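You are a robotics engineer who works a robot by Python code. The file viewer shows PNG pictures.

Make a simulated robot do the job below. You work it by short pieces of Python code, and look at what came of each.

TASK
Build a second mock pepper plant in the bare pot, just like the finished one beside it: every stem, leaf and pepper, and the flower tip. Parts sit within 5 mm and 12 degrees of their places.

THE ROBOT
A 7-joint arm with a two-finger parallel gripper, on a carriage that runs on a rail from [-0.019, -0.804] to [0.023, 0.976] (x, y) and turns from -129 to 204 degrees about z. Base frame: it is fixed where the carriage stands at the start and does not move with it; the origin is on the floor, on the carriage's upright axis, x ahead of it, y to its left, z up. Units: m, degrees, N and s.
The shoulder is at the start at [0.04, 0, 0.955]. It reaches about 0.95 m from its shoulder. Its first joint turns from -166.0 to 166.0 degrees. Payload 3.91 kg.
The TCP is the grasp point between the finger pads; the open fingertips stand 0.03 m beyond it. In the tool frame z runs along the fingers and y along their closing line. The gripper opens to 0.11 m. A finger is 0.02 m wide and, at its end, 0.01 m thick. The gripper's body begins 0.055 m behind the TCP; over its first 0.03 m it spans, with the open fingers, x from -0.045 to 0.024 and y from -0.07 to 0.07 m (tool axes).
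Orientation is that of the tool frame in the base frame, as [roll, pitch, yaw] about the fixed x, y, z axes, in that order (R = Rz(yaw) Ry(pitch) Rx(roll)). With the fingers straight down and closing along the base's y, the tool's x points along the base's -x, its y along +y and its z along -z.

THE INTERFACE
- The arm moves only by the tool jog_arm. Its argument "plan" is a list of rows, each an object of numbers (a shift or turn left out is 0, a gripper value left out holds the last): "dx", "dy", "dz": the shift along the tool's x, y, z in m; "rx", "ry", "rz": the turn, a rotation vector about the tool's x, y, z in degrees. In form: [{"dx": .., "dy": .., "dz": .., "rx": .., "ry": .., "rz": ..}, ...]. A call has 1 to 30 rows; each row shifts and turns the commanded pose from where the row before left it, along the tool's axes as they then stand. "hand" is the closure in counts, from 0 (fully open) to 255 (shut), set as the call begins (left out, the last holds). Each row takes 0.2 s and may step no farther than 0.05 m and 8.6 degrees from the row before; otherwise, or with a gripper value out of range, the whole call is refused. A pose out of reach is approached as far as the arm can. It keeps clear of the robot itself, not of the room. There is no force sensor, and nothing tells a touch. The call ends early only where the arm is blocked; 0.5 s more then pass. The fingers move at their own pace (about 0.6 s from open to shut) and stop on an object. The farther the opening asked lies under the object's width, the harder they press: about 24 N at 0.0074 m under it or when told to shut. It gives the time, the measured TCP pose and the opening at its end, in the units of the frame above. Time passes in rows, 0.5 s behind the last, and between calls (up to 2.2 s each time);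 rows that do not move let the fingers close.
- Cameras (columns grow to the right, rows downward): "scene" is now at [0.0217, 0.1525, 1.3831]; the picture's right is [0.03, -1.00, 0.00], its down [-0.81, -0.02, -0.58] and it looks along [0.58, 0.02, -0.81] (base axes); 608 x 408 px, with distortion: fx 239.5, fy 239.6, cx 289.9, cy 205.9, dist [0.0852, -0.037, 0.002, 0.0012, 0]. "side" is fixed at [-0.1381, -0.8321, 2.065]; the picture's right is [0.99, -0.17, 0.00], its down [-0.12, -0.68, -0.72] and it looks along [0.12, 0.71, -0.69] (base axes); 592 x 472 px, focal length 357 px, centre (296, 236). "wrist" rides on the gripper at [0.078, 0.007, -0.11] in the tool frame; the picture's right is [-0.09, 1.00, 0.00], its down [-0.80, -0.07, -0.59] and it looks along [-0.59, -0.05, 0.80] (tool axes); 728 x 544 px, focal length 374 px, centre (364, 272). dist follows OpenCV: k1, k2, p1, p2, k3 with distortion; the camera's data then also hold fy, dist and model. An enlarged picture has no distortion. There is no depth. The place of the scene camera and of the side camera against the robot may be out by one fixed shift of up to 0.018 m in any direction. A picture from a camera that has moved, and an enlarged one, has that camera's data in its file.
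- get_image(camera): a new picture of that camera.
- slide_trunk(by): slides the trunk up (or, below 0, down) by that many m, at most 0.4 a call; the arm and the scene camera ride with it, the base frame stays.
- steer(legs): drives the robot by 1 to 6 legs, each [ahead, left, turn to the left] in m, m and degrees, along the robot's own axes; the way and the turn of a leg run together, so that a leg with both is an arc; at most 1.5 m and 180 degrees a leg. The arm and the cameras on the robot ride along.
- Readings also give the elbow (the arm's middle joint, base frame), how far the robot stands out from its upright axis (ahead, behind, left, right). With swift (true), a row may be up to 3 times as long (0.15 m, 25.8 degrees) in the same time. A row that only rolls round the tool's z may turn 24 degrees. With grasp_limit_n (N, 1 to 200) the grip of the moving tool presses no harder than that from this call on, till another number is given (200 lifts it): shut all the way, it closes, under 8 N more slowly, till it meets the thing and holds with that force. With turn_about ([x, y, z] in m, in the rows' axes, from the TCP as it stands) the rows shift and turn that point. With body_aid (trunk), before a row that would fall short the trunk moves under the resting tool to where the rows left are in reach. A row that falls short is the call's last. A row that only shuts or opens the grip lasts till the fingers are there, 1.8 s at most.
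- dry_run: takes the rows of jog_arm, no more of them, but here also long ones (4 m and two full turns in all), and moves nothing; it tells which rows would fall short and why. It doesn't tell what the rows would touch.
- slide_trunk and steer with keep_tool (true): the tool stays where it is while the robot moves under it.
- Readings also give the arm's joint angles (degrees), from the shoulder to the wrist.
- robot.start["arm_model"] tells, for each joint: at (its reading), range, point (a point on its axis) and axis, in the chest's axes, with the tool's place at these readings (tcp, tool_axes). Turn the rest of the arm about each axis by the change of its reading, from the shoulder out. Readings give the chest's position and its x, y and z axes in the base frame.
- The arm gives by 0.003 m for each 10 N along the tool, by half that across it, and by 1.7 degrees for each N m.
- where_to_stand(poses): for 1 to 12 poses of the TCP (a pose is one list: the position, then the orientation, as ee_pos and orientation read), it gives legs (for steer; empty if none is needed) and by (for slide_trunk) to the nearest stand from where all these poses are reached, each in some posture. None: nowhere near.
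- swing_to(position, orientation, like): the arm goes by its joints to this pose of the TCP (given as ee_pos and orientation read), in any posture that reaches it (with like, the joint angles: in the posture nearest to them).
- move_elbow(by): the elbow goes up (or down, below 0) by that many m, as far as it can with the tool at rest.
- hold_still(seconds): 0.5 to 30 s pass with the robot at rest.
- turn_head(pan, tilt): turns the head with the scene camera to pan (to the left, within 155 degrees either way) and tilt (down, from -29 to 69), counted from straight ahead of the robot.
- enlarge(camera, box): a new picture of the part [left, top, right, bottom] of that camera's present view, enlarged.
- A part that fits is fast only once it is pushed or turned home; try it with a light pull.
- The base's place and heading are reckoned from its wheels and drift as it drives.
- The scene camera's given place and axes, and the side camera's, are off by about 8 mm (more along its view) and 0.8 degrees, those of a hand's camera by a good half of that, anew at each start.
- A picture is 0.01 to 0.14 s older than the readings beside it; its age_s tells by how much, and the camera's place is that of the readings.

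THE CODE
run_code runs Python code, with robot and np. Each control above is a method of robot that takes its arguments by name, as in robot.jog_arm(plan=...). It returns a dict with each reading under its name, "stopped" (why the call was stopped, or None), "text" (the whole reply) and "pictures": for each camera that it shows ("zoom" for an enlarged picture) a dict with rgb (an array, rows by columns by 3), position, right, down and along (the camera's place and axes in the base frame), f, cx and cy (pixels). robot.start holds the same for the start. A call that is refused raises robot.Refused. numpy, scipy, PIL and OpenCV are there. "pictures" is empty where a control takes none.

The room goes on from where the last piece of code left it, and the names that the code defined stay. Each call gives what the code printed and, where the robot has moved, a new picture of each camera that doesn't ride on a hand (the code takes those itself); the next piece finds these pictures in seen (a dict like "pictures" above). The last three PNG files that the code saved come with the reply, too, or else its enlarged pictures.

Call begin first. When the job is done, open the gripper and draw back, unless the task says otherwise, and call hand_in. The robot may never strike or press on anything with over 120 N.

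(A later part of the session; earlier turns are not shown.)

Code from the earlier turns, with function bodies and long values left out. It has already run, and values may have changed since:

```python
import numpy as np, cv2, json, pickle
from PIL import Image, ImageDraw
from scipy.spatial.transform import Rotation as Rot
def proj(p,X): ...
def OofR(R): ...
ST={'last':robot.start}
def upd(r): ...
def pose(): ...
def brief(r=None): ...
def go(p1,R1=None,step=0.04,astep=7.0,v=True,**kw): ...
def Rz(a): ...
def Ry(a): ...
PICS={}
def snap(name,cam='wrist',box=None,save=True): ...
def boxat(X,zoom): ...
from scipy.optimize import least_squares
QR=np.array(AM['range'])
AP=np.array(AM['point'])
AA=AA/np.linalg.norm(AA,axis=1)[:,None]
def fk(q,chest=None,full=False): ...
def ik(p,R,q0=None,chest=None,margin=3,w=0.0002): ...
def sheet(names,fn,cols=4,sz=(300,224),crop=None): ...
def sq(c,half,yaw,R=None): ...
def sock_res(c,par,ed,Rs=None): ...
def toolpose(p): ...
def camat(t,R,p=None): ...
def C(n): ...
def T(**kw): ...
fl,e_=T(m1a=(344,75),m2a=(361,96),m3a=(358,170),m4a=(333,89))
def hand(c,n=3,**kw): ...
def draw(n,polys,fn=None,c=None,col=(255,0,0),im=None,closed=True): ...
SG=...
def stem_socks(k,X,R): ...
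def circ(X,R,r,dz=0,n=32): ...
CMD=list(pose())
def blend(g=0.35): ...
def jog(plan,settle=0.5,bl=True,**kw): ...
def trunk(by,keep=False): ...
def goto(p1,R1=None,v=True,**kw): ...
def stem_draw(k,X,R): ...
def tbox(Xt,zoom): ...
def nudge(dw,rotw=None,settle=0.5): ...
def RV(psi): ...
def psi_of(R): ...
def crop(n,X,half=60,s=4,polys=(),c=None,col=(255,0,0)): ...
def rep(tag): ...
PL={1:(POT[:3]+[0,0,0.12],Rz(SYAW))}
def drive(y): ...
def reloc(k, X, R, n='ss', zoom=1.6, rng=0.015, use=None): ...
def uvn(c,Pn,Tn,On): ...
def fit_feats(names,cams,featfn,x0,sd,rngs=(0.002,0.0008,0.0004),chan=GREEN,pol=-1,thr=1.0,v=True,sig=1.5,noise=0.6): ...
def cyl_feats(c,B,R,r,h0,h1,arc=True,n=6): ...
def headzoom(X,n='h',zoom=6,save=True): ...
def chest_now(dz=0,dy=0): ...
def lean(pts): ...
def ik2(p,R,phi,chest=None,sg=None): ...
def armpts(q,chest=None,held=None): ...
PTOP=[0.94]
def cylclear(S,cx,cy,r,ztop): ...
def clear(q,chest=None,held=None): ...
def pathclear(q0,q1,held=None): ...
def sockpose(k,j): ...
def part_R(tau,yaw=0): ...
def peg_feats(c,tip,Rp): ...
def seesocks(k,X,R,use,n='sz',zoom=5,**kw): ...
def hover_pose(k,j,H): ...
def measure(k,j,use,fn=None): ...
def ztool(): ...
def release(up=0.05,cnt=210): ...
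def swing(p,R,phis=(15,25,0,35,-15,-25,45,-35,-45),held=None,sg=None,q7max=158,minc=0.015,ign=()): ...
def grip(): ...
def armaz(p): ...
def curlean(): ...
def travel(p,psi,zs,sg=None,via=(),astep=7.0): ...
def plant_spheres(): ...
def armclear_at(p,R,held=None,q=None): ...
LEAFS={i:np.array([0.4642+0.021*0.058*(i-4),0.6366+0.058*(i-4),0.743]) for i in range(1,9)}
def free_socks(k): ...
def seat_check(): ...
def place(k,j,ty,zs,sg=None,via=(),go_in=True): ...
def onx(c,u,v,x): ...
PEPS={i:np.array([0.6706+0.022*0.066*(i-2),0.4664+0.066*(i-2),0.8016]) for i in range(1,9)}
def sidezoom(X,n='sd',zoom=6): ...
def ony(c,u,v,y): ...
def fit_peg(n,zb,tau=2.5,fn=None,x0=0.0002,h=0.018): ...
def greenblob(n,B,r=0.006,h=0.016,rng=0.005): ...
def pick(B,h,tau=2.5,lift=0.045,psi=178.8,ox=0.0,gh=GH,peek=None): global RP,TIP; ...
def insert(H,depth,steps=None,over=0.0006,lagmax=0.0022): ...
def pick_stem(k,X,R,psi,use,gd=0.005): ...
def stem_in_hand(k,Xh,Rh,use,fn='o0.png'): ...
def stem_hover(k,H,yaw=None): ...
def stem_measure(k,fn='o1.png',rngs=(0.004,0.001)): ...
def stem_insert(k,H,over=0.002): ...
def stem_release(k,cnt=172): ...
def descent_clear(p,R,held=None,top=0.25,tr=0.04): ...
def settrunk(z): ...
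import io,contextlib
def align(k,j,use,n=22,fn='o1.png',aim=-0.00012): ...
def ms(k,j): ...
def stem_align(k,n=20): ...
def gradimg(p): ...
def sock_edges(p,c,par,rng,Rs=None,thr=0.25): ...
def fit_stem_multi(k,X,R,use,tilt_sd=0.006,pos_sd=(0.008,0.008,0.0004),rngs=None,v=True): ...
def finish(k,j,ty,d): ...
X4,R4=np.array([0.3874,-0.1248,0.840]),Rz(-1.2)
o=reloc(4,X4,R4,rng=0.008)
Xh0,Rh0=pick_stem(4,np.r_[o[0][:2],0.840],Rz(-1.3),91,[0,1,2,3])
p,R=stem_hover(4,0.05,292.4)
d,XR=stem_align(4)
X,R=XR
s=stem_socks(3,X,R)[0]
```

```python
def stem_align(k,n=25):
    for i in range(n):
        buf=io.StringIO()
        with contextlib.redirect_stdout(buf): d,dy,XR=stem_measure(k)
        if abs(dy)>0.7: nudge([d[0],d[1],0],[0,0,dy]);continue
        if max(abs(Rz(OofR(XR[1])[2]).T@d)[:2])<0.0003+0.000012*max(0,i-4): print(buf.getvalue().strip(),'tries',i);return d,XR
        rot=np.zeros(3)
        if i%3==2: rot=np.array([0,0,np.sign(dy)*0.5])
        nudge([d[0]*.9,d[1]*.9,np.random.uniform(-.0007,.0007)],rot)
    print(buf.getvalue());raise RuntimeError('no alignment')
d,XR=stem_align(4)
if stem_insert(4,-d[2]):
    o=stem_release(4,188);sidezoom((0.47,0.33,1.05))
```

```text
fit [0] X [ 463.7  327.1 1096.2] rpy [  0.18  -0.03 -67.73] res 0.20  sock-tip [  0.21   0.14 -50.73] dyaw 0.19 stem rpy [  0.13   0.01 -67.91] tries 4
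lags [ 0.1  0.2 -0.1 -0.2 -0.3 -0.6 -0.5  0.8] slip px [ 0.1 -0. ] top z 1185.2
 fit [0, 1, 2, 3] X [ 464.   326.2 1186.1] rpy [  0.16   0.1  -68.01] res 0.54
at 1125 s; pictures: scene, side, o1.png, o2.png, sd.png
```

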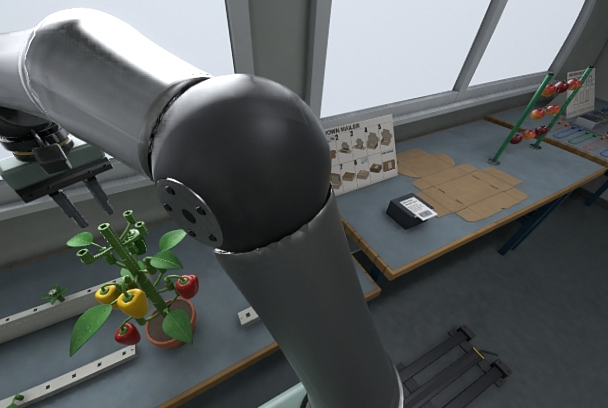

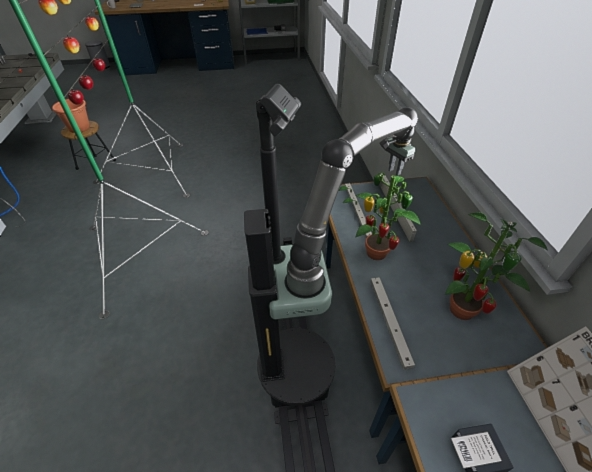

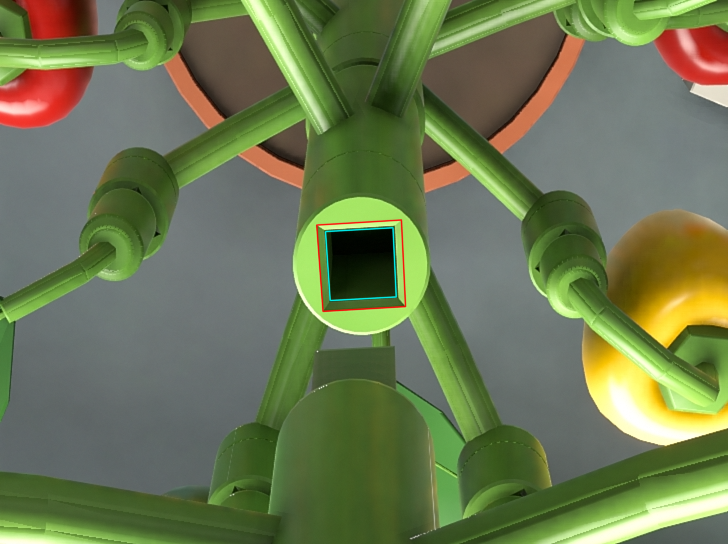

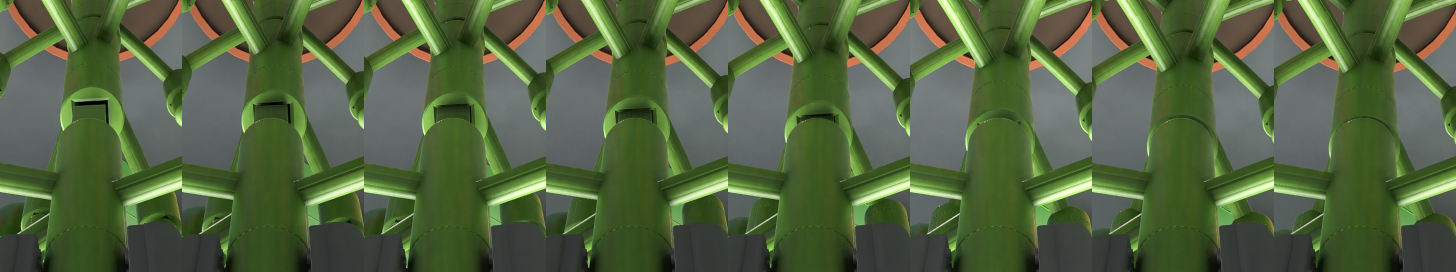

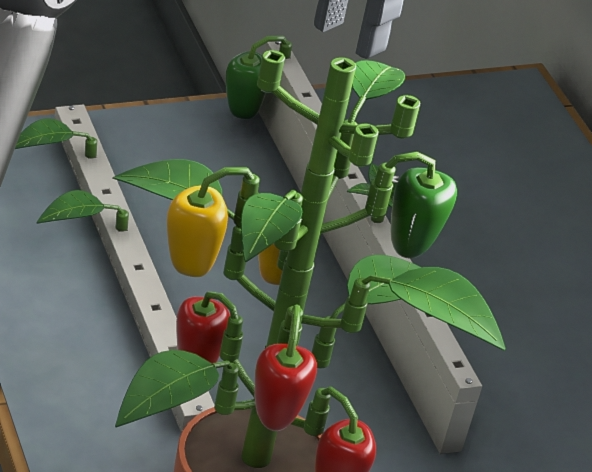

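```python
PL[4]=(np.array([0.4641,0.3268,1.1861]),Rz(292.0));PTOP[0]=1.22
B=np.array([0.7173,-0.0651,1.186]);ims=[]
for n in('m1a','m4a'):
    c=C(n);uv=proj(c,fl)[0];seen_={'m1a':(344,75),'m4a':(333,89)}[n];c['cx']+=seen_[0]-uv[0];c['cy']+=seen_[1]-uv[1]
    v=c['position']-B;e=np.cross([0,0,1],v);e/=np.linalg.norm(e)
    lines=[np.array([B+[0,0,h]-0.04*e,B+[0,0,h]+0.04*e]) for h in(0,0.01,0.02,0.03,0.04)]+[np.array([B+s*e,B+s*e+[0,0,0.04]]) for s in(-.006,.006)]
    ims.append(np.clip(crop(n,B+[0,0,0.025],85,4,lines,c)*1.5,0,255).astype(np.uint8))
Image.fromarray(np.hstack(ims)).save('o1.png')
```

```text
at 1125 s; pictures: o1.png
```

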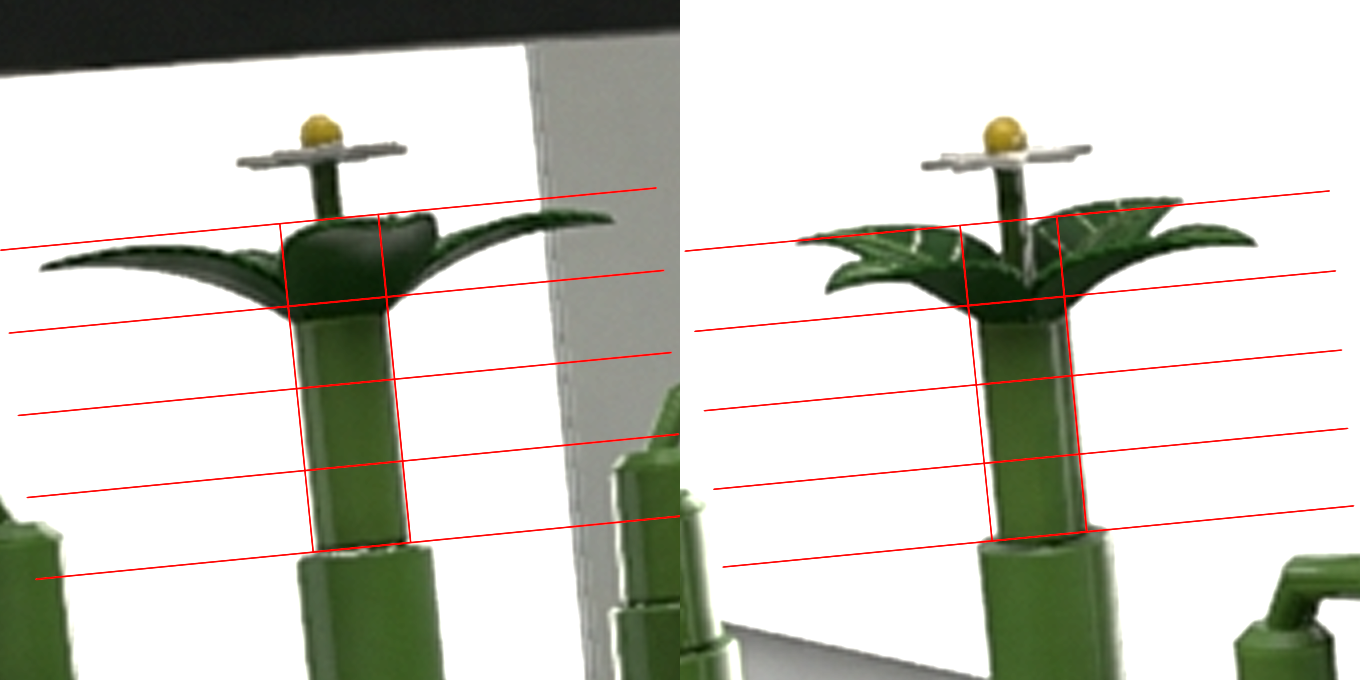

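```python
import inspect
brief();print(CMD)
go(np.r_[CMD[0][:2],1.31])
snap('w','wrist')
print(PEPS[4],PEPS[8],LEAFS[5],LEAFS[7],PL[4])
print(AP,AA,QR)
```

```text
t 1125.3 pos [0.4639, 0.3254, 1.2357] ori [-180.0, 0.1, -155.6] w 0.0291 q [-39.8, 15.7, -6.0, 79.4, 1.6, 84.9, 6.9] base [0.0021, 0.0585, -2.4] chestz 1.0789 elb [0.1541, 0.1347, 1.4331]  
[array([0.4642, 0.326 , 1.2366]), array([[-0.9106, -0.4133,  0.0017],
       [-0.4133,  0.9106,  0.001 ],
       [-0.002 ,  0.0002, -1.    ]])]
t 1126.8 pos [0.4627, 0.3255, 1.3105] ori [-180.0, 0.2, -155.6] w 0.0291 q [-39.2, 17.1, -5.6, 65.5, 1.6, 97.3, 7.0] base [0.0021, 0.0585, -2.4] chestz 1.0789 elb [0.1642, 0.1401, 1.4315]  
[0.6735 0.5984 0.8016] [0.6793 0.8624 0.8016] [0.4654 0.6946 0.743 ] [0.4679 0.8106 0.743 ] (array([0.4641, 0.3268, 1.1861]), array([[ 0.3746,  0.9272,  0.    ],
       [-0.9272,  0.3746,  0.    ],
       [ 0.    ,  0.    ,  1.    ]]))
[[ 0.04    0.     -0.16  ]
 [ 0.04    0.      0.    ]
 [ 0.039   0.0309  0.1097]
 [ 0.0346  0.1393  0.3555]
 [ 0.0279  0.2603  0.354 ]
 [ 0.0148  0.4916  0.2747]
 [ 0.0148  0.4916  0.2047]] [[ 0.      0.     -1.    ]
 [-0.9995 -0.0329  0.    ]
 [-0.0089  0.271   0.9625]
 [-0.9985 -0.0547  0.0061]
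 [-0.0537  0.9446 -0.3239]
 [-0.9984 -0.0568  0.    ]
 [ 0.      0.     -1.    ]] [[-164.  164.]
 [ -84.  118.]
 [-147.  147.]
 [   2.  147.]
 [-164.  164.]
 [-115.  115.]
 [-172.  172.]]
at 1127 s; pictures: scene, side, w.png
```

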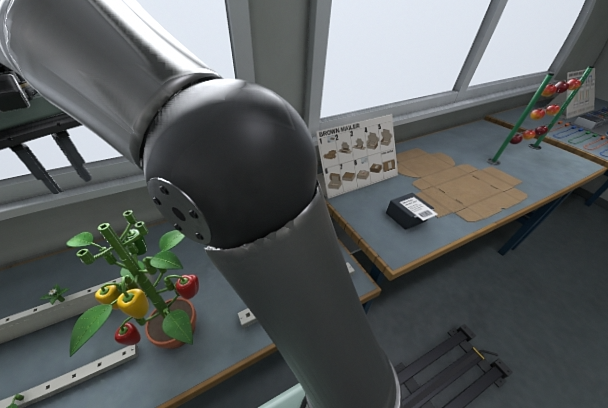

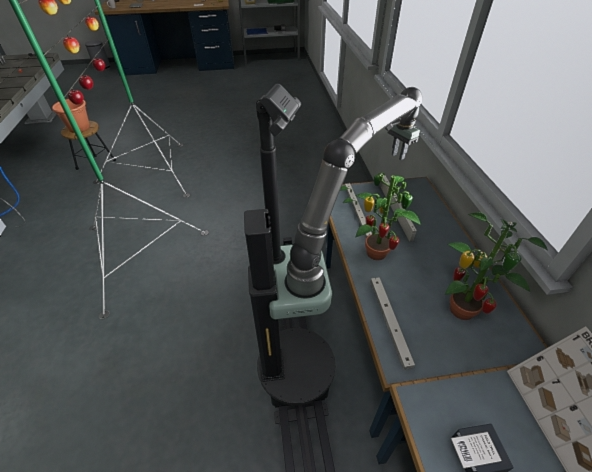

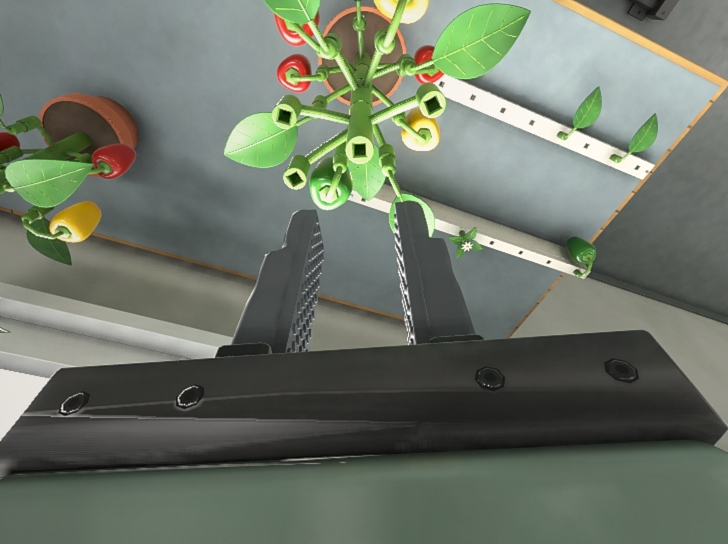

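```python
def RS(A,pitch=13): return RV(A)@Ry(90-pitch)
FH=0.0145;FZ=0.0225
def fl_pose(B,A,back=0.0,pitch=13):
    R=RS(A,pitch);return np.array(B)+[0,0,FH]-R[:,2]*(FZ+back),R
ch=chest_now();print(ch, ST['last'].keys())
print({k:v for k,v in ST['last'].items() if k not in('pictures','text')})
def chest_at(y,z):
    c=chest_now();dy=y-ST['last']['robot x, y, heading'][1];return (np.r_[c[0][:2]+[0.0236*dy,dy],z],c[1])
rng=np.random.default_rng(0)
for y in (0.62,0.78,0.9):
  for nm,B,A,zs in (('rack',PEPS[4],128.8,(0.7,0.85)),('plant',PL[4][0],152,(1.0,1.1))):
    for z in zs:
        p,R=fl_pose(B,A);c=chest_at(y,z);sols=[]
        w=p-0.205*R[:,2]-(c[0]+c[1]@AP[1]);az=np.degrees(np.arctan2(w[1],w[0]))
        for q5 in (-150,-90,0,90,150):
          for q6 in(-50,50):
            for q7 in(-90,90):
                q,e=ik(p,R,[-az,40,0,100,q5,q6,q7],c,margin=6)
                if e<3e-4 and abs(q[2])<25 and not any(abs(q-s).max()<25 for s in sols): sols.append(q)
        print(y,nm,z,[s.round(0).tolist() for s in sols])
```

```text
(array([0.0012, 0.0581, 1.0789]), array([[ 0.999 ,  0.0457,  0.    ],
       [-0.0457,  0.999 ,  0.    ],
       [ 0.    ,  0.    ,  1.    ]])) dict_keys(['stopped', 'text', 'clock', 'ee_pos', 'orientation', 'gripper_width', 'joint angles', 'elbow', 'trunk travel left (down, up)', 'robot x, y, heading', 'stands out', 'chest position', 'chest axes', 'head pan, tilt', 'pictures'])
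{'stopped': None, 'clock': 1126.8, 'ee_pos': [0.4627, 0.3255, 1.3105], 'orientation': [-180.0, 0.2, -155.6], 'gripper_width': 0.0291, 'joint angles': [-39.2, 17.1, -5.6, 65.5, 1.6, 97.3, 7.0], 'elbow': [0.1642, 0.1401, 1.4315], 'trunk travel left (down, up)': [-0.526, 0.064], 'robot x, y, heading': [0.0021, 0.0585, -2.4], 'stands out': [0.502, 0.209, 1.13, 1.075], 'chest position': [0.0012, 0.0581, 1.0789], 'chest axes': [[0.999, -0.0457, 0.0], [0.0457, 0.999, 0.0], [0.0, 0.0, 1.0]], 'head pan, tilt': [-25.1, 42.0]}
0.62 rack 0.7 [[-30.0, 23.0, -12.0, 101.0, -87.0, 61.0, -59.0], [-11.0, 23.0, 12.0, 101.0, 87.0, -69.0, 121.0], [-39.0, 25.0, -24.0, 101.0, 96.0, -57.0, 121.0]]
0.62 rack 0.85 [[-36.0, 38.0, -21.0, 106.0, -92.0, 57.0, -36.0], [-14.0, 37.0, 8.0, 106.0, -102.0, 71.0, -38.0], [-10.0, 37.0, 13.0, 106.0, 77.0, -74.0, 141.0], [-32.0, 38.0, -14.0, 106.0, 86.0, -60.0, 143.0]]
0.62 plant 1.0 [[65.0, -15.0, 22.0, 130.0, -54.0, -24.0, -126.0], [38.0, -14.0, -0.0, 130.0, -45.0, -18.0, -140.0], [68.0, -16.0, 25.0, 130.0, 125.0, 24.0, 55.0], [10.0, -16.0, -24.0, 130.0, 154.0, 14.0, 18.0], [43.0, -14.0, 4.0, 130.0, 133.0, 19.0, 43.0]]
0.62 plant 1.1 [[52.0, -5.0, 13.0, 140.0, -24.0, -35.0, -162.0], [53.0, -5.0, 14.0, 140.0, 155.0, 35.0, 19.0]]
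0.78 rack 0.7 [[-10.0, 20.0, -10.0, 106.0, -102.0, 48.0, -53.0], [6.0, 20.0, 10.0, 106.0, 75.0, -53.0, 125.0], [-15.0, 20.0, -16.0, 106.0, 79.0, -46.0, 127.0]]
0.78 rack 0.85 [[-13.0, 35.0, -13.0, 112.0, -115.0, 52.0, -27.0], [10.0, 35.0, 14.0, 112.0, 60.0, -64.0, 146.0], [-17.0, 35.0, -18.0, 112.0, 65.0, -50.0, 154.0]]
0.78 plant 1.0 [[56.0, 4.0, 0.0, 112.0, -72.0, -32.0, -119.0], [57.0, 4.0, 1.0, 112.0, 108.0, 32.0, 61.0]]
0.78 plant 1.1 [[50.0, 12.0, -7.0, 121.0, -52.0, -41.0, -142.0], [48.0, 12.0, -9.0, 120.0, 128.0, 41.0, 39.0], [71.0, 12.0, 16.0, 121.0, 129.0, 37.0, 34.0]]
0.9 rack 0.7 [[6.0, 21.0, -8.0, 103.0, -114.0, 37.0, -49.0], [21.0, 21.0, 11.0, 103.0, 65.0, -42.0, 128.0]]
0.9 rack 0.85 [[10.0, 35.0, -4.0, 109.0, -131.0, 49.0, -25.0], [26.0, 37.0, 18.0, 109.0, 47.0, -57.0, 146.0]]
0.9 plant 1.0 [[69.0, 19.0, 8.0, 92.0, -85.0, -35.0, -108.0], [73.0, 20.0, 12.0, 92.0, 94.0, 34.0, 72.0]]
0.9 plant 1.1 [[64.0, 25.0, 0.0, 100.0, -67.0, -41.0, -130.0], [69.0, 25.0, 7.0, 100.0, 112.0, 38.0, 49.0]]
at 1127 s; pictures: none, as the robot has not moved
```

```python
drive(0.78)
trunk(-0.17);upd(robot.hold_still(seconds=0.5));CMD[:]=pose();brief()
p,R=fl_pose(PEPS[4],128.8,back=0.05);p=p+[0,0,0.16]
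q0=np.array(ST['last']['joint angles'])
q,e=ik(p,R,[-5,25,0,108,-105,50,-45]);print(q.round(0),e)
def pathinfo(q0,q1,held=None):
    Pl=plant_spheres();out=[]
    for t in np.linspace(0,1,9):
        qq=q0+(q1-q0)*t;S=armpts(qq,None,held);a,b=fk(qq)
        D=np.linalg.norm(S[:,None,:3]-Pl[None,:,:3],axis=2)-S[:,None,3]-Pl[None,:,3]
        print('%.2f'%t,a.round(3),'toolz',b[:,2].round(2),'toolx',b[:,0].round(2),'plant %.3f low %.3f xmax %.3f'%(D.min(),(S[8:,2]-S[8:,3]).min(),(S[:,0]+S[:,3]).max()))
pathinfo(q0,q)
```

```text
t 1131.6 pos [0.484, 1.0353, 1.3106] ori [180.0, 0.2, -156.8] w 0.0291 q [-39.2, 17.1, -5.6, 65.5, 1.6, 97.3, 7.0] base [0.0195, 0.7806, -4.0] chestz 1.0783 elb [0.18, 0.855, 1.4287]  
t 1134.8 pos [0.4836, 1.0354, 1.1399] ori [180.0, 0.1, -156.8] w 0.0291 q [-39.1, 17.1, -5.5, 65.5, 1.6, 97.3, 7.0] base [0.0195, 0.7805, -4.0] chestz 0.9097 elb [0.1783, 0.857, 1.2614]  
[  -8.   19.    0.  114. -105.   56.  -46.] 2.854768321535591e-06
0.00 [0.484 1.036 1.141] toolz [ 0.  0. -1.] toolx [-0.92 -0.4  -0.  ] plant 0.372 low 1.109 xmax 0.551
0.12 [0.524 0.97  1.107] toolz [ 0.09 -0.21 -0.97] toolx [-0.9  -0.44  0.02] plant 0.369 low 1.071 xmax 0.587
0.25 [0.554 0.902 1.082] toolz [ 0.15 -0.42 -0.9 ] toolx [-0.86 -0.51  0.09] plant 0.365 low 1.045 xmax 0.615
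0.38 [0.577 0.837 1.066] toolz [ 0.2  -0.59 -0.78] toolx [-0.79 -0.57  0.23] plant 0.360 low 1.028 xmax 0.636
0.50 [0.594 0.78  1.055] toolz [ 0.26 -0.73 -0.64] toolx [-0.68 -0.6   0.41] plant 0.325 low 1.019 xmax 0.652
0.62 [0.608 0.732 1.046] toolz [ 0.33 -0.81 -0.49] toolx [-0.53 -0.58  0.61] plant 0.287 low 1.010 xmax 0.662
0.75 [0.619 0.696 1.035] toolz [ 0.41 -0.84 -0.36] toolx [-0.34 -0.51  0.79] plant 0.253 low 0.991 xmax 0.665
0.88 [0.627 0.67  1.018] toolz [ 0.51 -0.82 -0.27] toolx [-0.1  -0.37  0.93] plant 0.233 low 0.976 xmax 0.663
1.00 [0.629 0.653 0.992] toolz [ 0.61 -0.76 -0.22] toolx [ 0.14 -0.18  0.97] plant 0.223 low 0.961 xmax 0.667
at 1135 s; pictures: scene, side
```

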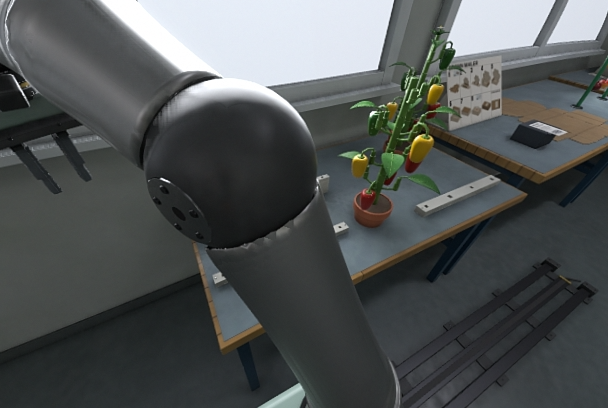

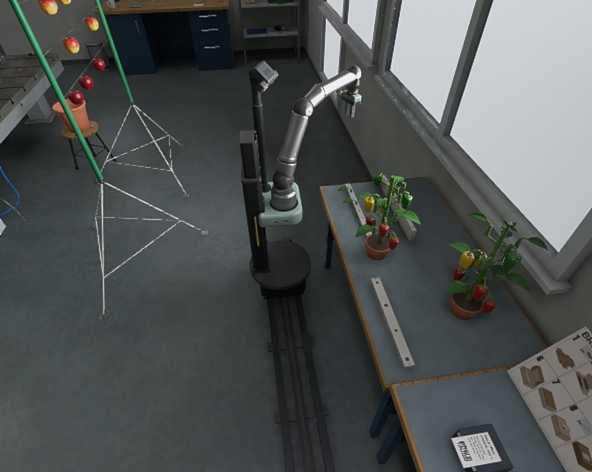

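```python
def swingq(p,R,q):
    r=upd(robot.swing_to(position=[float(a) for a in p],orientation=[float(a) for a in OofR(R)],like=[float(a) for a in q]))
    if r['stopped']: raise RuntimeError(r['text'])
    upd(robot.hold_still(seconds=0.7));CMD[:]=[np.array(p,float),R.copy()];blend();brief()
swingq(p,R,q)
snap('f0','wrist')
draw('f0',[circ(PEPS[4],np.eye(3),0.006,0),circ(PEPS[4],np.eye(3),0.036,0.036)],'f0.png');
```

```text
t 1139.1 pos [0.6292, 0.6537, 0.9916] ori [-179.9, -77.2, -51.0] w 0.0291 q [-9.5, 18.9, -1.6, 114.2, -104.7, 55.9, -46.3] base [0.0195, 0.7805, -4.0] chestz 0.9092 elb [0.2148, 0.7899, 1.2561]
at 1139 s; pictures: scene, side, f0.png
```

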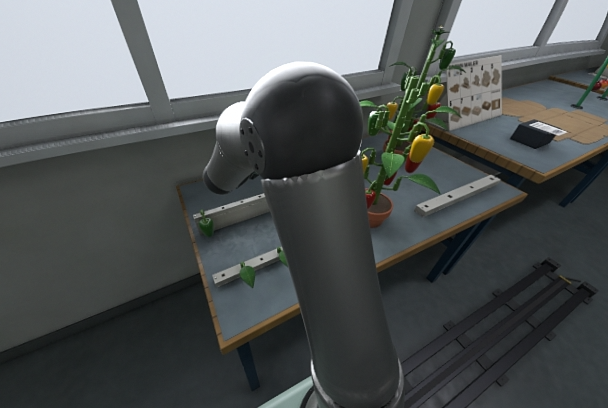

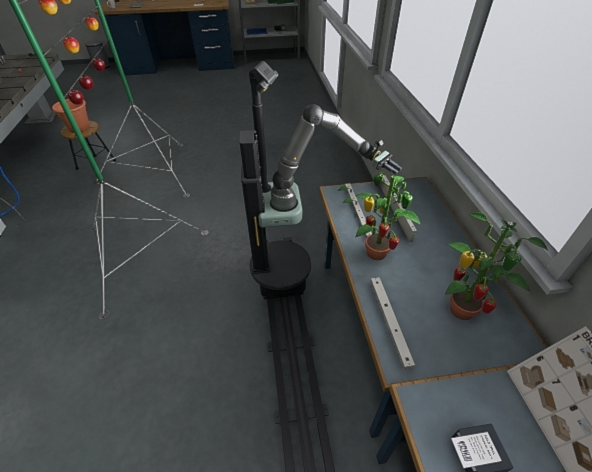

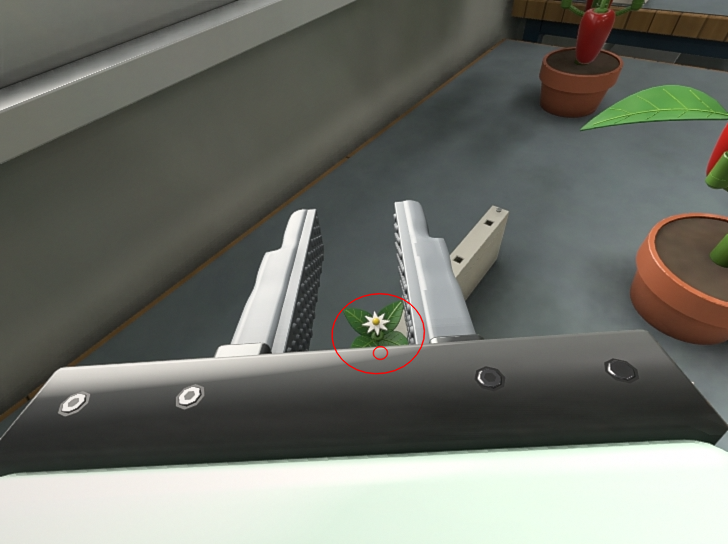

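```python
B=PEPS[4].copy()
trunk(-0.08);snap('f1','wrist',boxat(B+[0,0,0.028],3.5));
trunk(-0.05);snap('f2','wrist',boxat(B+[0,0,0.028],3.0));brief()
ims=[draw(n,[circ(B,np.eye(3),0.006,0),[B+[0,0,0.05]]]+[[B+Rz(-1.2+90*i)@[0.036,0,0.036]] for i in range(4)],n+'.png') for n in('f1','f2')]
sidezoom(B+[-0.08,0.08,0.03],'sd',4);
```

```text
t 1141.8 pos [0.6287, 0.6531, 0.863] ori [-179.9, -77.2, -51.1] w 0.0291 q [-8.0, 18.9, 0.3, 114.2, -104.9, 56.4, -46.4] base [0.0195, 0.7805, -4.0] chestz 0.78 elb [0.214, 0.7893, 1.1257]
at 1142 s; pictures: scene, side, f1.png, f2.png, sd.png
```

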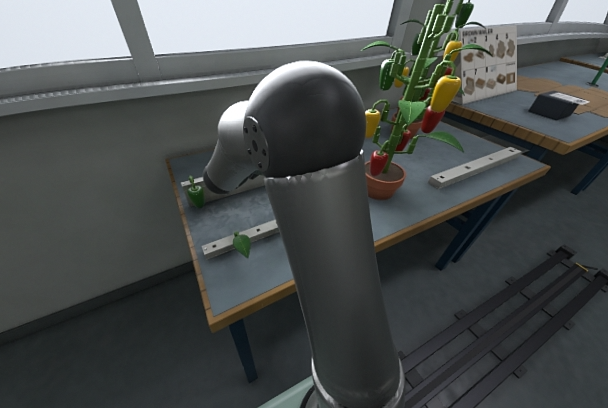

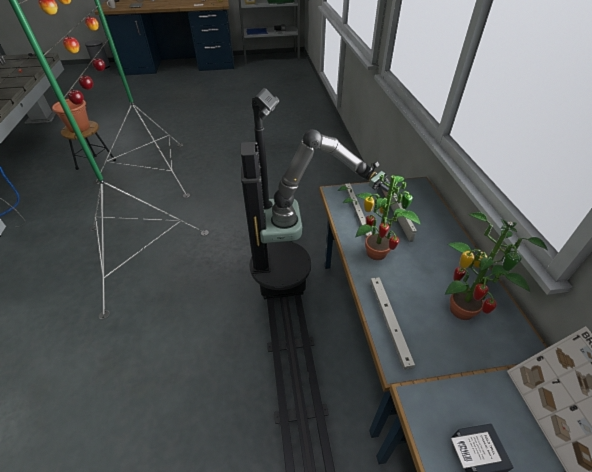

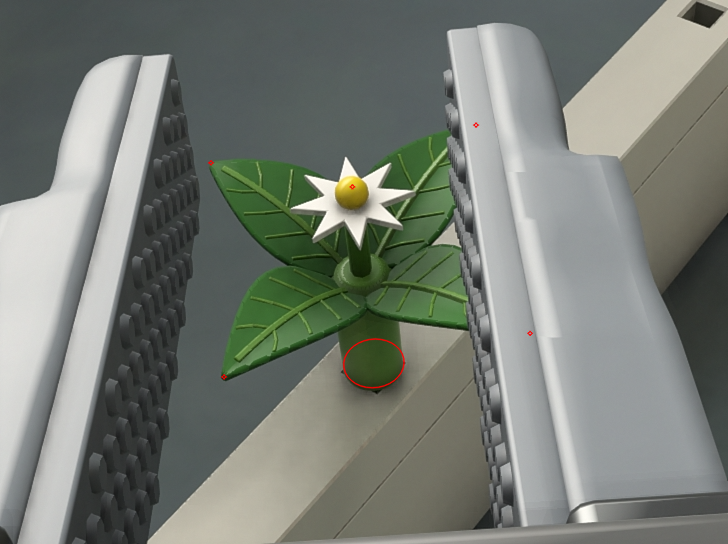

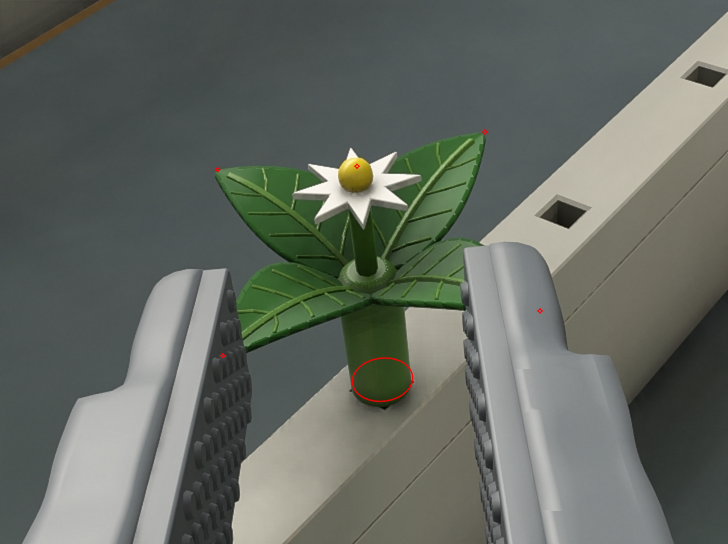

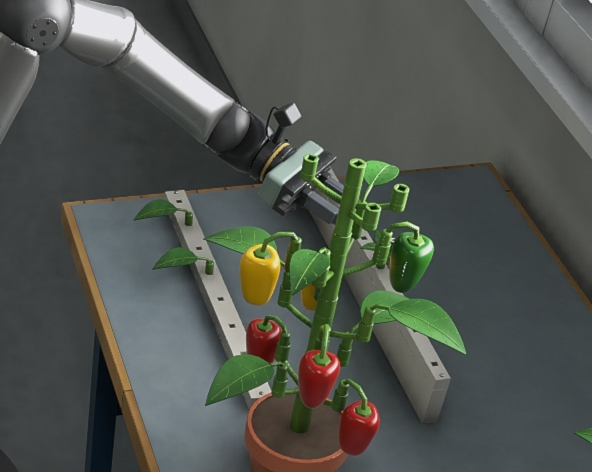

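```python
trunk(-0.028);snap('f3','wrist',boxat(B+[0,0,0.025],3.5));brief()
def ball(n):
    im=PICS[n]['rgb'].astype(float);m=((im[...,0]-im[...,2])>45)&((im[...,1]-im[...,2])>25)&(im[...,0]>im[...,1]*0.98)
    m=cv2.morphologyEx(m.astype(np.uint8),cv2.MORPH_CLOSE,np.ones((5,5)));k,lab,st,ce=cv2.connectedComponentsWithStats(m)
    i=1+np.argmin([np.hypot(*(ce[j]-[364,200]))+(1e4 if not 200<st[j,4]<8000 else 0) for j in range(1,k)])
    c=max(cv2.findContours((lab==i).astype(np.uint8),cv2.RETR_EXTERNAL,cv2.CHAIN_APPROX_NONE)[0],key=len)
    (u,v),(a,b),_=cv2.fitEllipse(c);return (u+.5,v+.5),(a+b)/4+.5
bs={n:ball(n) for n in('f1','f2','f3')};print(bs)
Xb=T(**{n:b[0] for n,b in bs.items()});print(Xb)
for n in('f1','f2','f3'):
    x,E=fit_feats([n],[C(n)],lambda c,x:cyl_feats(c,x,np.eye(3),0.006,0.003,0.011),B,[.002,.002,.00001],rngs=(0.0012,0.0005))
x,E=fit_feats(['f1','f2','f3'],[C(n) for n in('f1','f2','f3')],lambda c,x:cyl_feats(c,x[:3],np.eye(3),x[3],0.003,0.011),np.r_[x,0.006],[.002,.002,.002,0.0005],rngs=(0.0008,0.0005))
draw('f3',[circ(x[:3],np.eye(3),x[3],0),circ(x[:3],np.eye(3),x[3],0.0145)],'f3.png');
```

```text
t 1142.9 pos [0.6283, 0.6528, 0.8345] ori [-180.0, -77.1, -51.1] w 0.0291 q [-8.5, 18.9, -0.3, 114.3, -104.9, 56.3, -46.3] base [0.0195, 0.7805, -4.0] chestz 0.7519 elb [0.2154, 0.7869, 1.1]  
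{'f1': ((351.5249328613281, 192.14724731445312), 17.14339828491211), 'f2': ((355.4330139160156, 174.26968383789062), 17.565074920654297), 'f3': ((353.07769775390625, 109.2969741821289), 23.277971267700195)}
(array([0.6741, 0.598 , 0.8496]), array([0.0001, 0.0003, 0.0004]))
x [672.9021 599.4331 801.5997] n 21 res 0.62/1.0
x [672.4772 600.0931 801.5995] n 21 res 0.59/1.2
x [671.5915 599.9969 801.5991] n 21 res 0.97/1.7
x [674.5161 597.4078 797.8654   5.9647] n 63 res 0.98/2.6
at 1143 s; pictures: scene, side, f3.png
```

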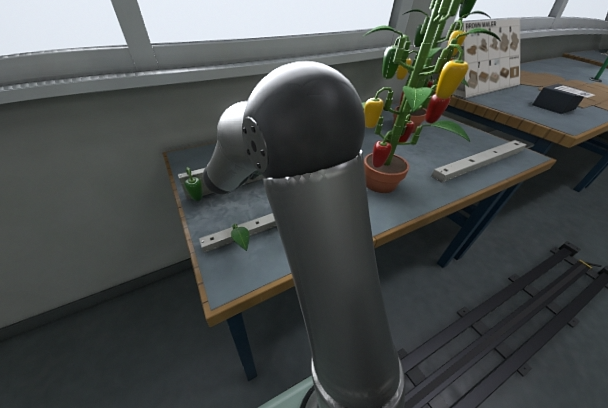

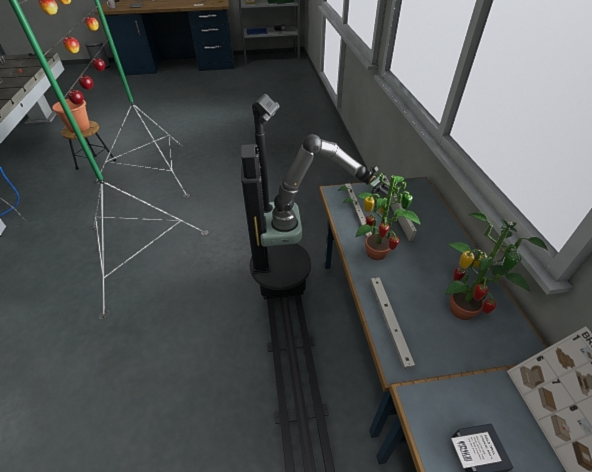

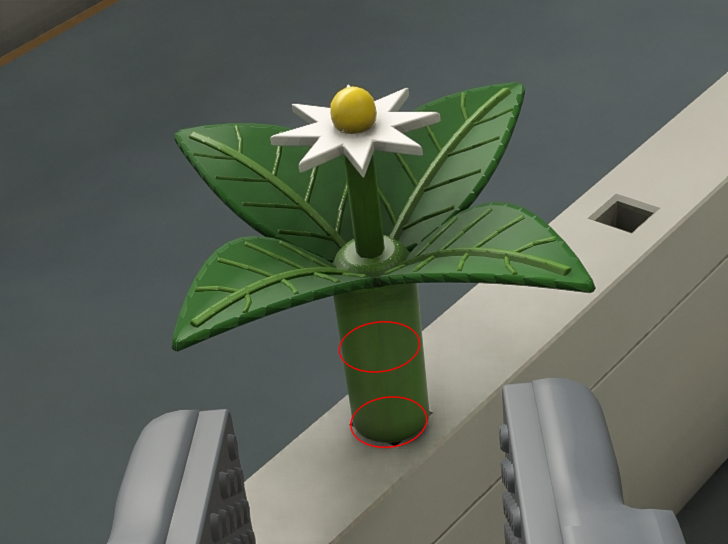

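```python
print(np.array(PEPS)[:5] if not isinstance(PEPS,dict) else PEPS)
ims=[]
for i in range(4):
    n='r%d'%i;snap(n,'wrist',boxat(PEPS[i],6),False);ims.append(draw(n,[sq(PEPS[i],0.00468,-1.2)]))
sheet(ims,'o1.png',cols=2,sz=(728,544))
snap('f3w','wrist');print(toolpose(PICS['f3'])[0],OofR(toolpose(PICS['f3'])[1]),CMD[0],OofR(CMD[1]))
for n in('f1','f2','f3'): t,R=toolpose(PICS[n]);print(n,t*1000,np.degrees(Rot.from_matrix(RS(128.8).T@R).as_rotvec()))
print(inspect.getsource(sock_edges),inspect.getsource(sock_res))
```

```text
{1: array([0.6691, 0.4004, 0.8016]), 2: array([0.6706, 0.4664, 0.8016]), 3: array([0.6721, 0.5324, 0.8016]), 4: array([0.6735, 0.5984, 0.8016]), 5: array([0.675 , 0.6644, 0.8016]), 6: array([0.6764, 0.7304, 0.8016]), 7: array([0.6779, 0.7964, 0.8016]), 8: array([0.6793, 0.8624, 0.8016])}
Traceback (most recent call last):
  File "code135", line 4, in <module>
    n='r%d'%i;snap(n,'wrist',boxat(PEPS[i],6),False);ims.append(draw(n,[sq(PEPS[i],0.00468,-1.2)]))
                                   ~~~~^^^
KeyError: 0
at 1143 s; pictures: none, as the robot has not moved
```

```python
ims=[]
for i in range(1,5):
    n='r%d'%i;snap(n,'wrist',boxat(PEPS[i],6),False);ims.append(draw(n,[sq(PEPS[i],0.00468,-1.2)]))
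sheet(ims,'o1.png',cols=2,sz=(728,544))
snap('f3w','wrist');print(toolpose(PICS['f3'])[0],OofR(toolpose(PICS['f3'])[1]),CMD[0],OofR(CMD[1]))
for n in('f1','f2','f3'): t,R=toolpose(PICS[n]);print(n,t*1000,np.degrees(Rot.from_matrix(RS(128.8).T@R).as_rotvec()))
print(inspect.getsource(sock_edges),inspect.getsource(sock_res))
```

```text
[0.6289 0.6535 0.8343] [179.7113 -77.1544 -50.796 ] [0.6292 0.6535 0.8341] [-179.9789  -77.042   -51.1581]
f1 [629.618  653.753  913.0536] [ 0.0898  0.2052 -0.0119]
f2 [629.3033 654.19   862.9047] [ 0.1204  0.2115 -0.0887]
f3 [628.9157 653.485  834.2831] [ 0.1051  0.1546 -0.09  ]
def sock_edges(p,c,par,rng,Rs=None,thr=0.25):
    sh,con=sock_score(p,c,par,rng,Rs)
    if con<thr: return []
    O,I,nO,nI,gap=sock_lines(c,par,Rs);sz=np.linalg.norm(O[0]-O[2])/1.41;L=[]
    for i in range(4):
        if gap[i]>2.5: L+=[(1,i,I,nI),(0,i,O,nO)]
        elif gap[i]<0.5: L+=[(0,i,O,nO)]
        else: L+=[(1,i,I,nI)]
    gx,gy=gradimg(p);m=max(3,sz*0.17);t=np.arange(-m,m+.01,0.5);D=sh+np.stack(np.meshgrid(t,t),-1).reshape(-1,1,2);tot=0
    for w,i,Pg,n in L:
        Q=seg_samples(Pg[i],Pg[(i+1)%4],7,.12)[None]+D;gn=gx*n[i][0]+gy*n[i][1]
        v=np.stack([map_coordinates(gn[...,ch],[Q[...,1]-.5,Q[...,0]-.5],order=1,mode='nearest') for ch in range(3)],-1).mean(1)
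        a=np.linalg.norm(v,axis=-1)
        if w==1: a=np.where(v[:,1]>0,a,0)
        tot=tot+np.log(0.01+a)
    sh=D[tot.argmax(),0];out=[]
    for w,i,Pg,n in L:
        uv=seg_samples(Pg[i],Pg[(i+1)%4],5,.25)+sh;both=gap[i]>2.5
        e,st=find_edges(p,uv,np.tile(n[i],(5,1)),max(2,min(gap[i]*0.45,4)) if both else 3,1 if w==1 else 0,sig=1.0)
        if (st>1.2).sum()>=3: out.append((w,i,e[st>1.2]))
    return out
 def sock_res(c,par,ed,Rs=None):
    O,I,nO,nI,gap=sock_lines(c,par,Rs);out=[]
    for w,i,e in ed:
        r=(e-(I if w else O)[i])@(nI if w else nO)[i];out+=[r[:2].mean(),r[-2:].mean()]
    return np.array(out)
at 1143 s; pictures: o1.png, f3w.png
```

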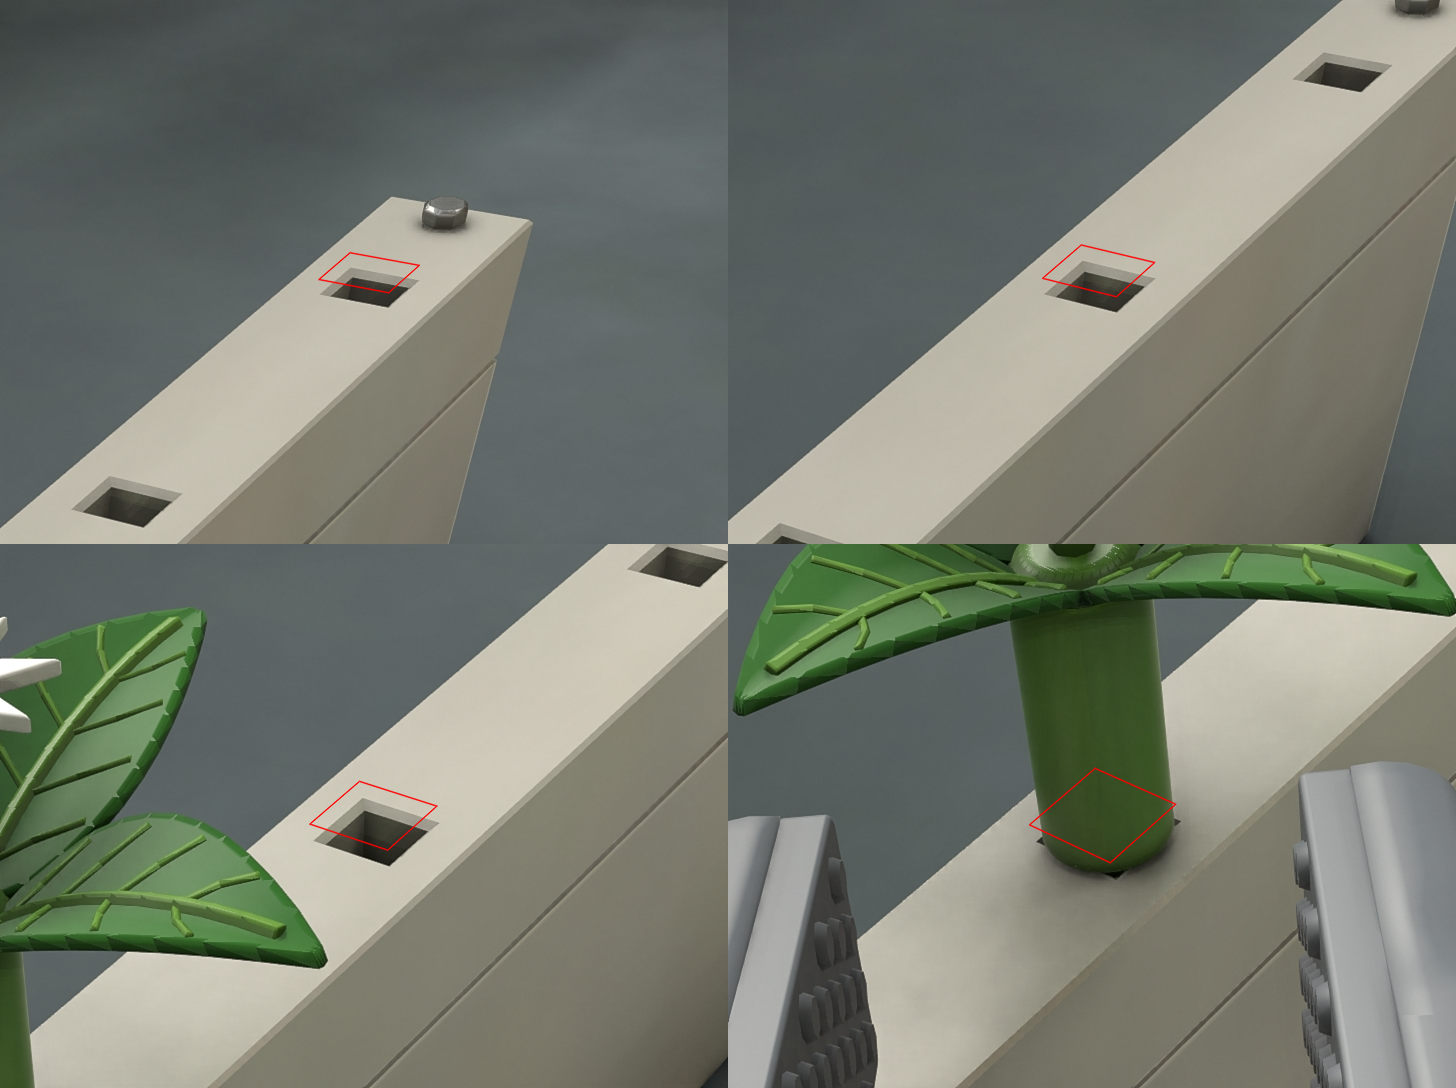

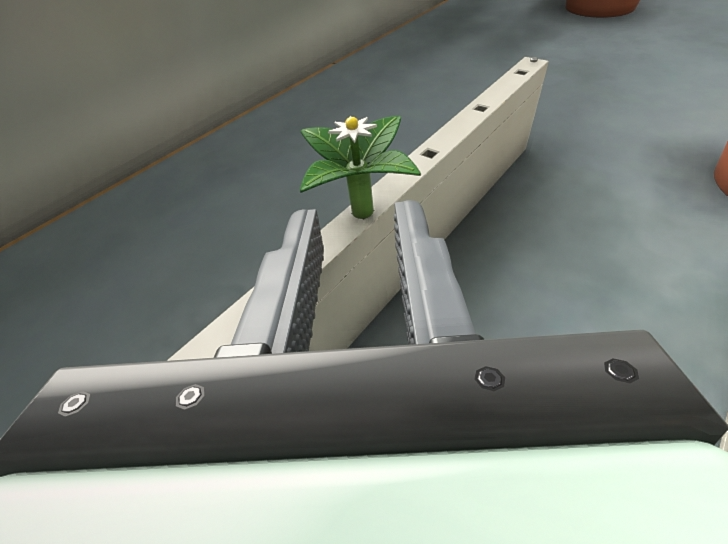

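```python
obs={1:[(352,267),(419,280),(389,307),(320,294)],2:[(355,261),(428,278),(389,312),(316,294)],3:[(363,254),(440,279),(390,322),(314,297)],4:[(307,299),(453,277),(389,336)]}
pts=[]
for i,L in obs.items():
    Q=sq(PEPS[i],0.00468,-1.2);uv=proj(C('r%d'%i),Q)+[2,16]
    for u in L: pts.append((i,Q[np.linalg.norm(uv-u,axis=1).argmin()],np.array(u)+0.5))
t0,R0=toolpose(PICS['f3'])
def res(x):
    R=R0@Rot.from_rotvec(x[3:],degrees=True).as_matrix()
    return np.r_[np.concatenate([proj(camat(t0+x[:3],R,PICS['r%d'%i]),Q)[0]-u for i,Q,u in pts])/0.8,x[3:]/0.4]
s=least_squares(res,np.zeros(6),x_scale=[.001]*3+[1]*3);x=s.x
print('dt mm',x[:3]*1000,'drot tool deg',x[3:],'res',np.abs(s.fun).max(),'sd',np.sqrt(np.diag(np.linalg.inv(s.jac.T@s.jac))))
Rn=R0@Rot.from_rotvec(x[3:],degrees=True).as_matrix();print('hub base in tool',Rn.T@(PEPS[4]-t0-x[:3])*1000, 'before',R0.T@(PEPS[4]-t0)*1000)
print('target in tool at grip',RS(128.8).T@(PEPS[4]-fl_pose(PEPS[4],128.8)[0])*1000)
```

```text
dt mm [0.2592 0.0432 1.8195] drot tool deg [0.0742 0.1099 0.1903] res 1.5947169697095376 sd [0.0003 0.0002 0.0004 0.0643 0.1609 0.1813]
hub base in tool [-18.0585   0.2677  76.6057] before [-16.1092  -0.1179  76.3618]
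target in tool at grip [-14.1284   0.      25.7618]
at 1143 s; pictures: none, as the robot has not moved
```

```python
B=t0+R0@(Rn.T@(PEPS[4]-t0-x[:3]));print(B);FH=0.015
print(hand(205,n=4))
p,R=fl_pose(B,128.8,back=0.05);goto(p,R)
p,R=fl_pose(B,128.8,back=0.02);goto(p,R,step=0.01)
snap('f4','wrist',boxat(B+[0,0,0.022],2.6))
x,E=fit_feats(['f4'],[C('f4')],lambda c,x:cyl_feats(c,x,np.eye(3),0.006,0.003,0.009),B,[.002,.002,.00001],rngs=(0.0012,0.0005))
t,Rt=toolpose(PICS['f4']);print('hub in tool',Rt.T@(x-t)*1000,'want',R.T@(B-p)*1000,'rot',np.degrees(Rot.from_matrix(R.T@Rt).as_rotvec()))
draw('f4',[circ(x,np.eye(3),0.006,0)]+[sq(PEPS[i]+B-PEPS[4],0.00468,-1.2) for i in(2,3)],'f4.png')
sidezoom(B+[-0.04,0.04,0.03],'sd',6);
```

```text
[0.6731 0.5983 0.7996]
0.0214
t 1145.2 pos [0.6297, 0.6548, 0.8321] ori [-180.0, -77.2, -51.1] w 0.0214 q [-8.5, 19.1, -0.3, 114.4, -105.1, 56.4, -45.8] base [0.0195, 0.7805, -4.0] chestz 0.7519 elb [0.2162, 0.7842, 1.0955]  
t 1147.2 pos [0.6476, 0.6297, 0.8237] ori [-180.0, -77.2, -51.1] w 0.0214 q [-6.4, 22.1, -1.6, 111.6, -107.7, 53.8, -44.8] base [0.0195, 0.7805, -4.0] chestz 0.7519 elb [0.236, 0.779, 1.0901]  
x [673.6414 598.8458 799.6453] n 21 res 0.35/1.1
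hub in tool [-13.8811  -0.853   44.8342] want [-14.6156   0.      45.8743] rot [ 0.1314  0.1868 -0.0802]
at 1147 s; pictures: scene, side, f4.png, sd.png
```

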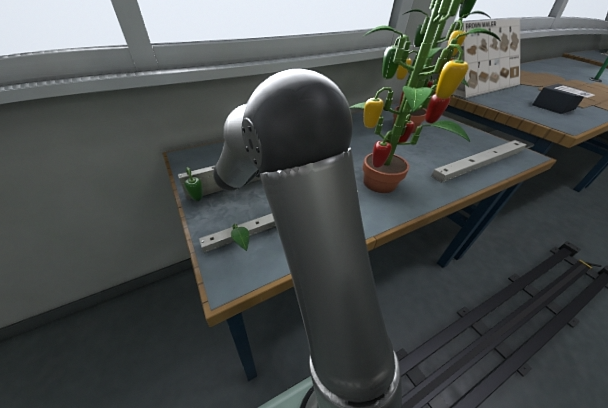

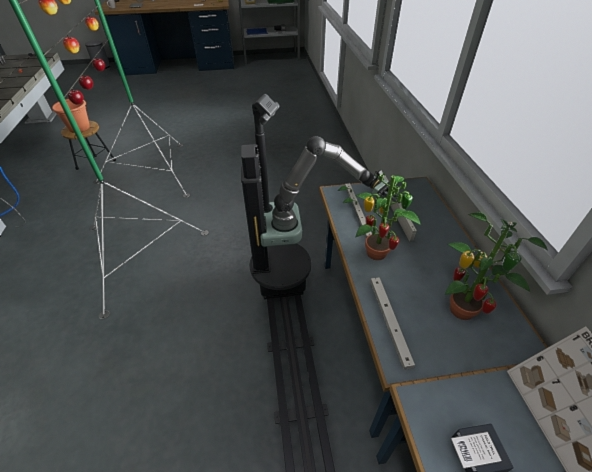

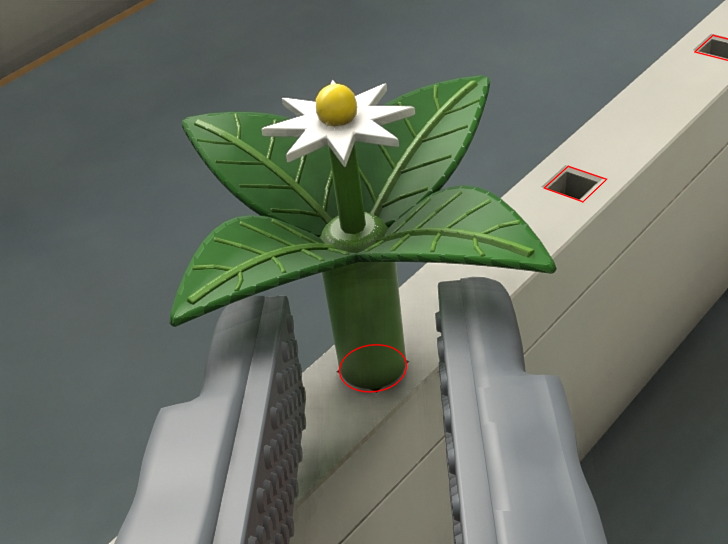

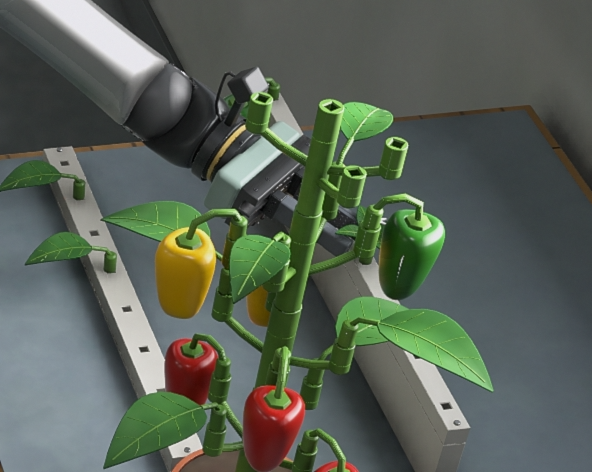

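```python
def hubtool(n,save=True):
    snap(n,'wrist',tbox([0.002,0,0.022],2.4),False)
    x,E=fit_feats([n],[C(n)],lambda c,x:cyl_feats(c,x,np.eye(3),0.006,0.002,0.007),B,[.002,.002,.00001],rngs=(0.0012,0.0005))
    t,Rt=toolpose(PICS[n]);h=Rt.T@(x-t);print('hub in tool',h*1000,'rot',np.degrees(Rot.from_matrix(RS(128.8).T@Rt).as_rotvec()))
    if save: draw(n,[circ(x,np.eye(3),0.006,0)]+[sq(PEPS[i]+B-PEPS[4],0.00468,-1.2) for i in(2,3)],n+'.png')
    return h
jog([dict(dx=0.0004,dy=-0.0008,dz=0.005),dict(dz=0.005)]);hubtool('f5')
jog([dict(dz=0.005),dict(dz=0.005)]);hubtool('f6');brief()
```

```text
x [674.4153 597.4318 799.6453] n 21 res 0.46/0.9
hub in tool [-16.1155  -0.7436  35.5272] rot [ 0.0603  0.1938 -0.0493]
x [672.6037 598.1615 799.6452] n 20 res 0.54/1.0
hub in tool [-15.7927  -1.096   26.7375] rot [ 0.071   0.1278 -0.0765]
t 1149.7 pos [0.6582, 0.6147, 0.821] ori [180.0, -77.1, -51.1] w 0.0214 q [-5.2, 23.7, -2.3, 109.5, -108.7, 52.1, -44.8] base [0.0195, 0.7805, -4.0] chestz 0.7519 elb [0.246, 0.7765, 1.0844]
at 1150 s; pictures: scene, side, f5.png, f6.png
```

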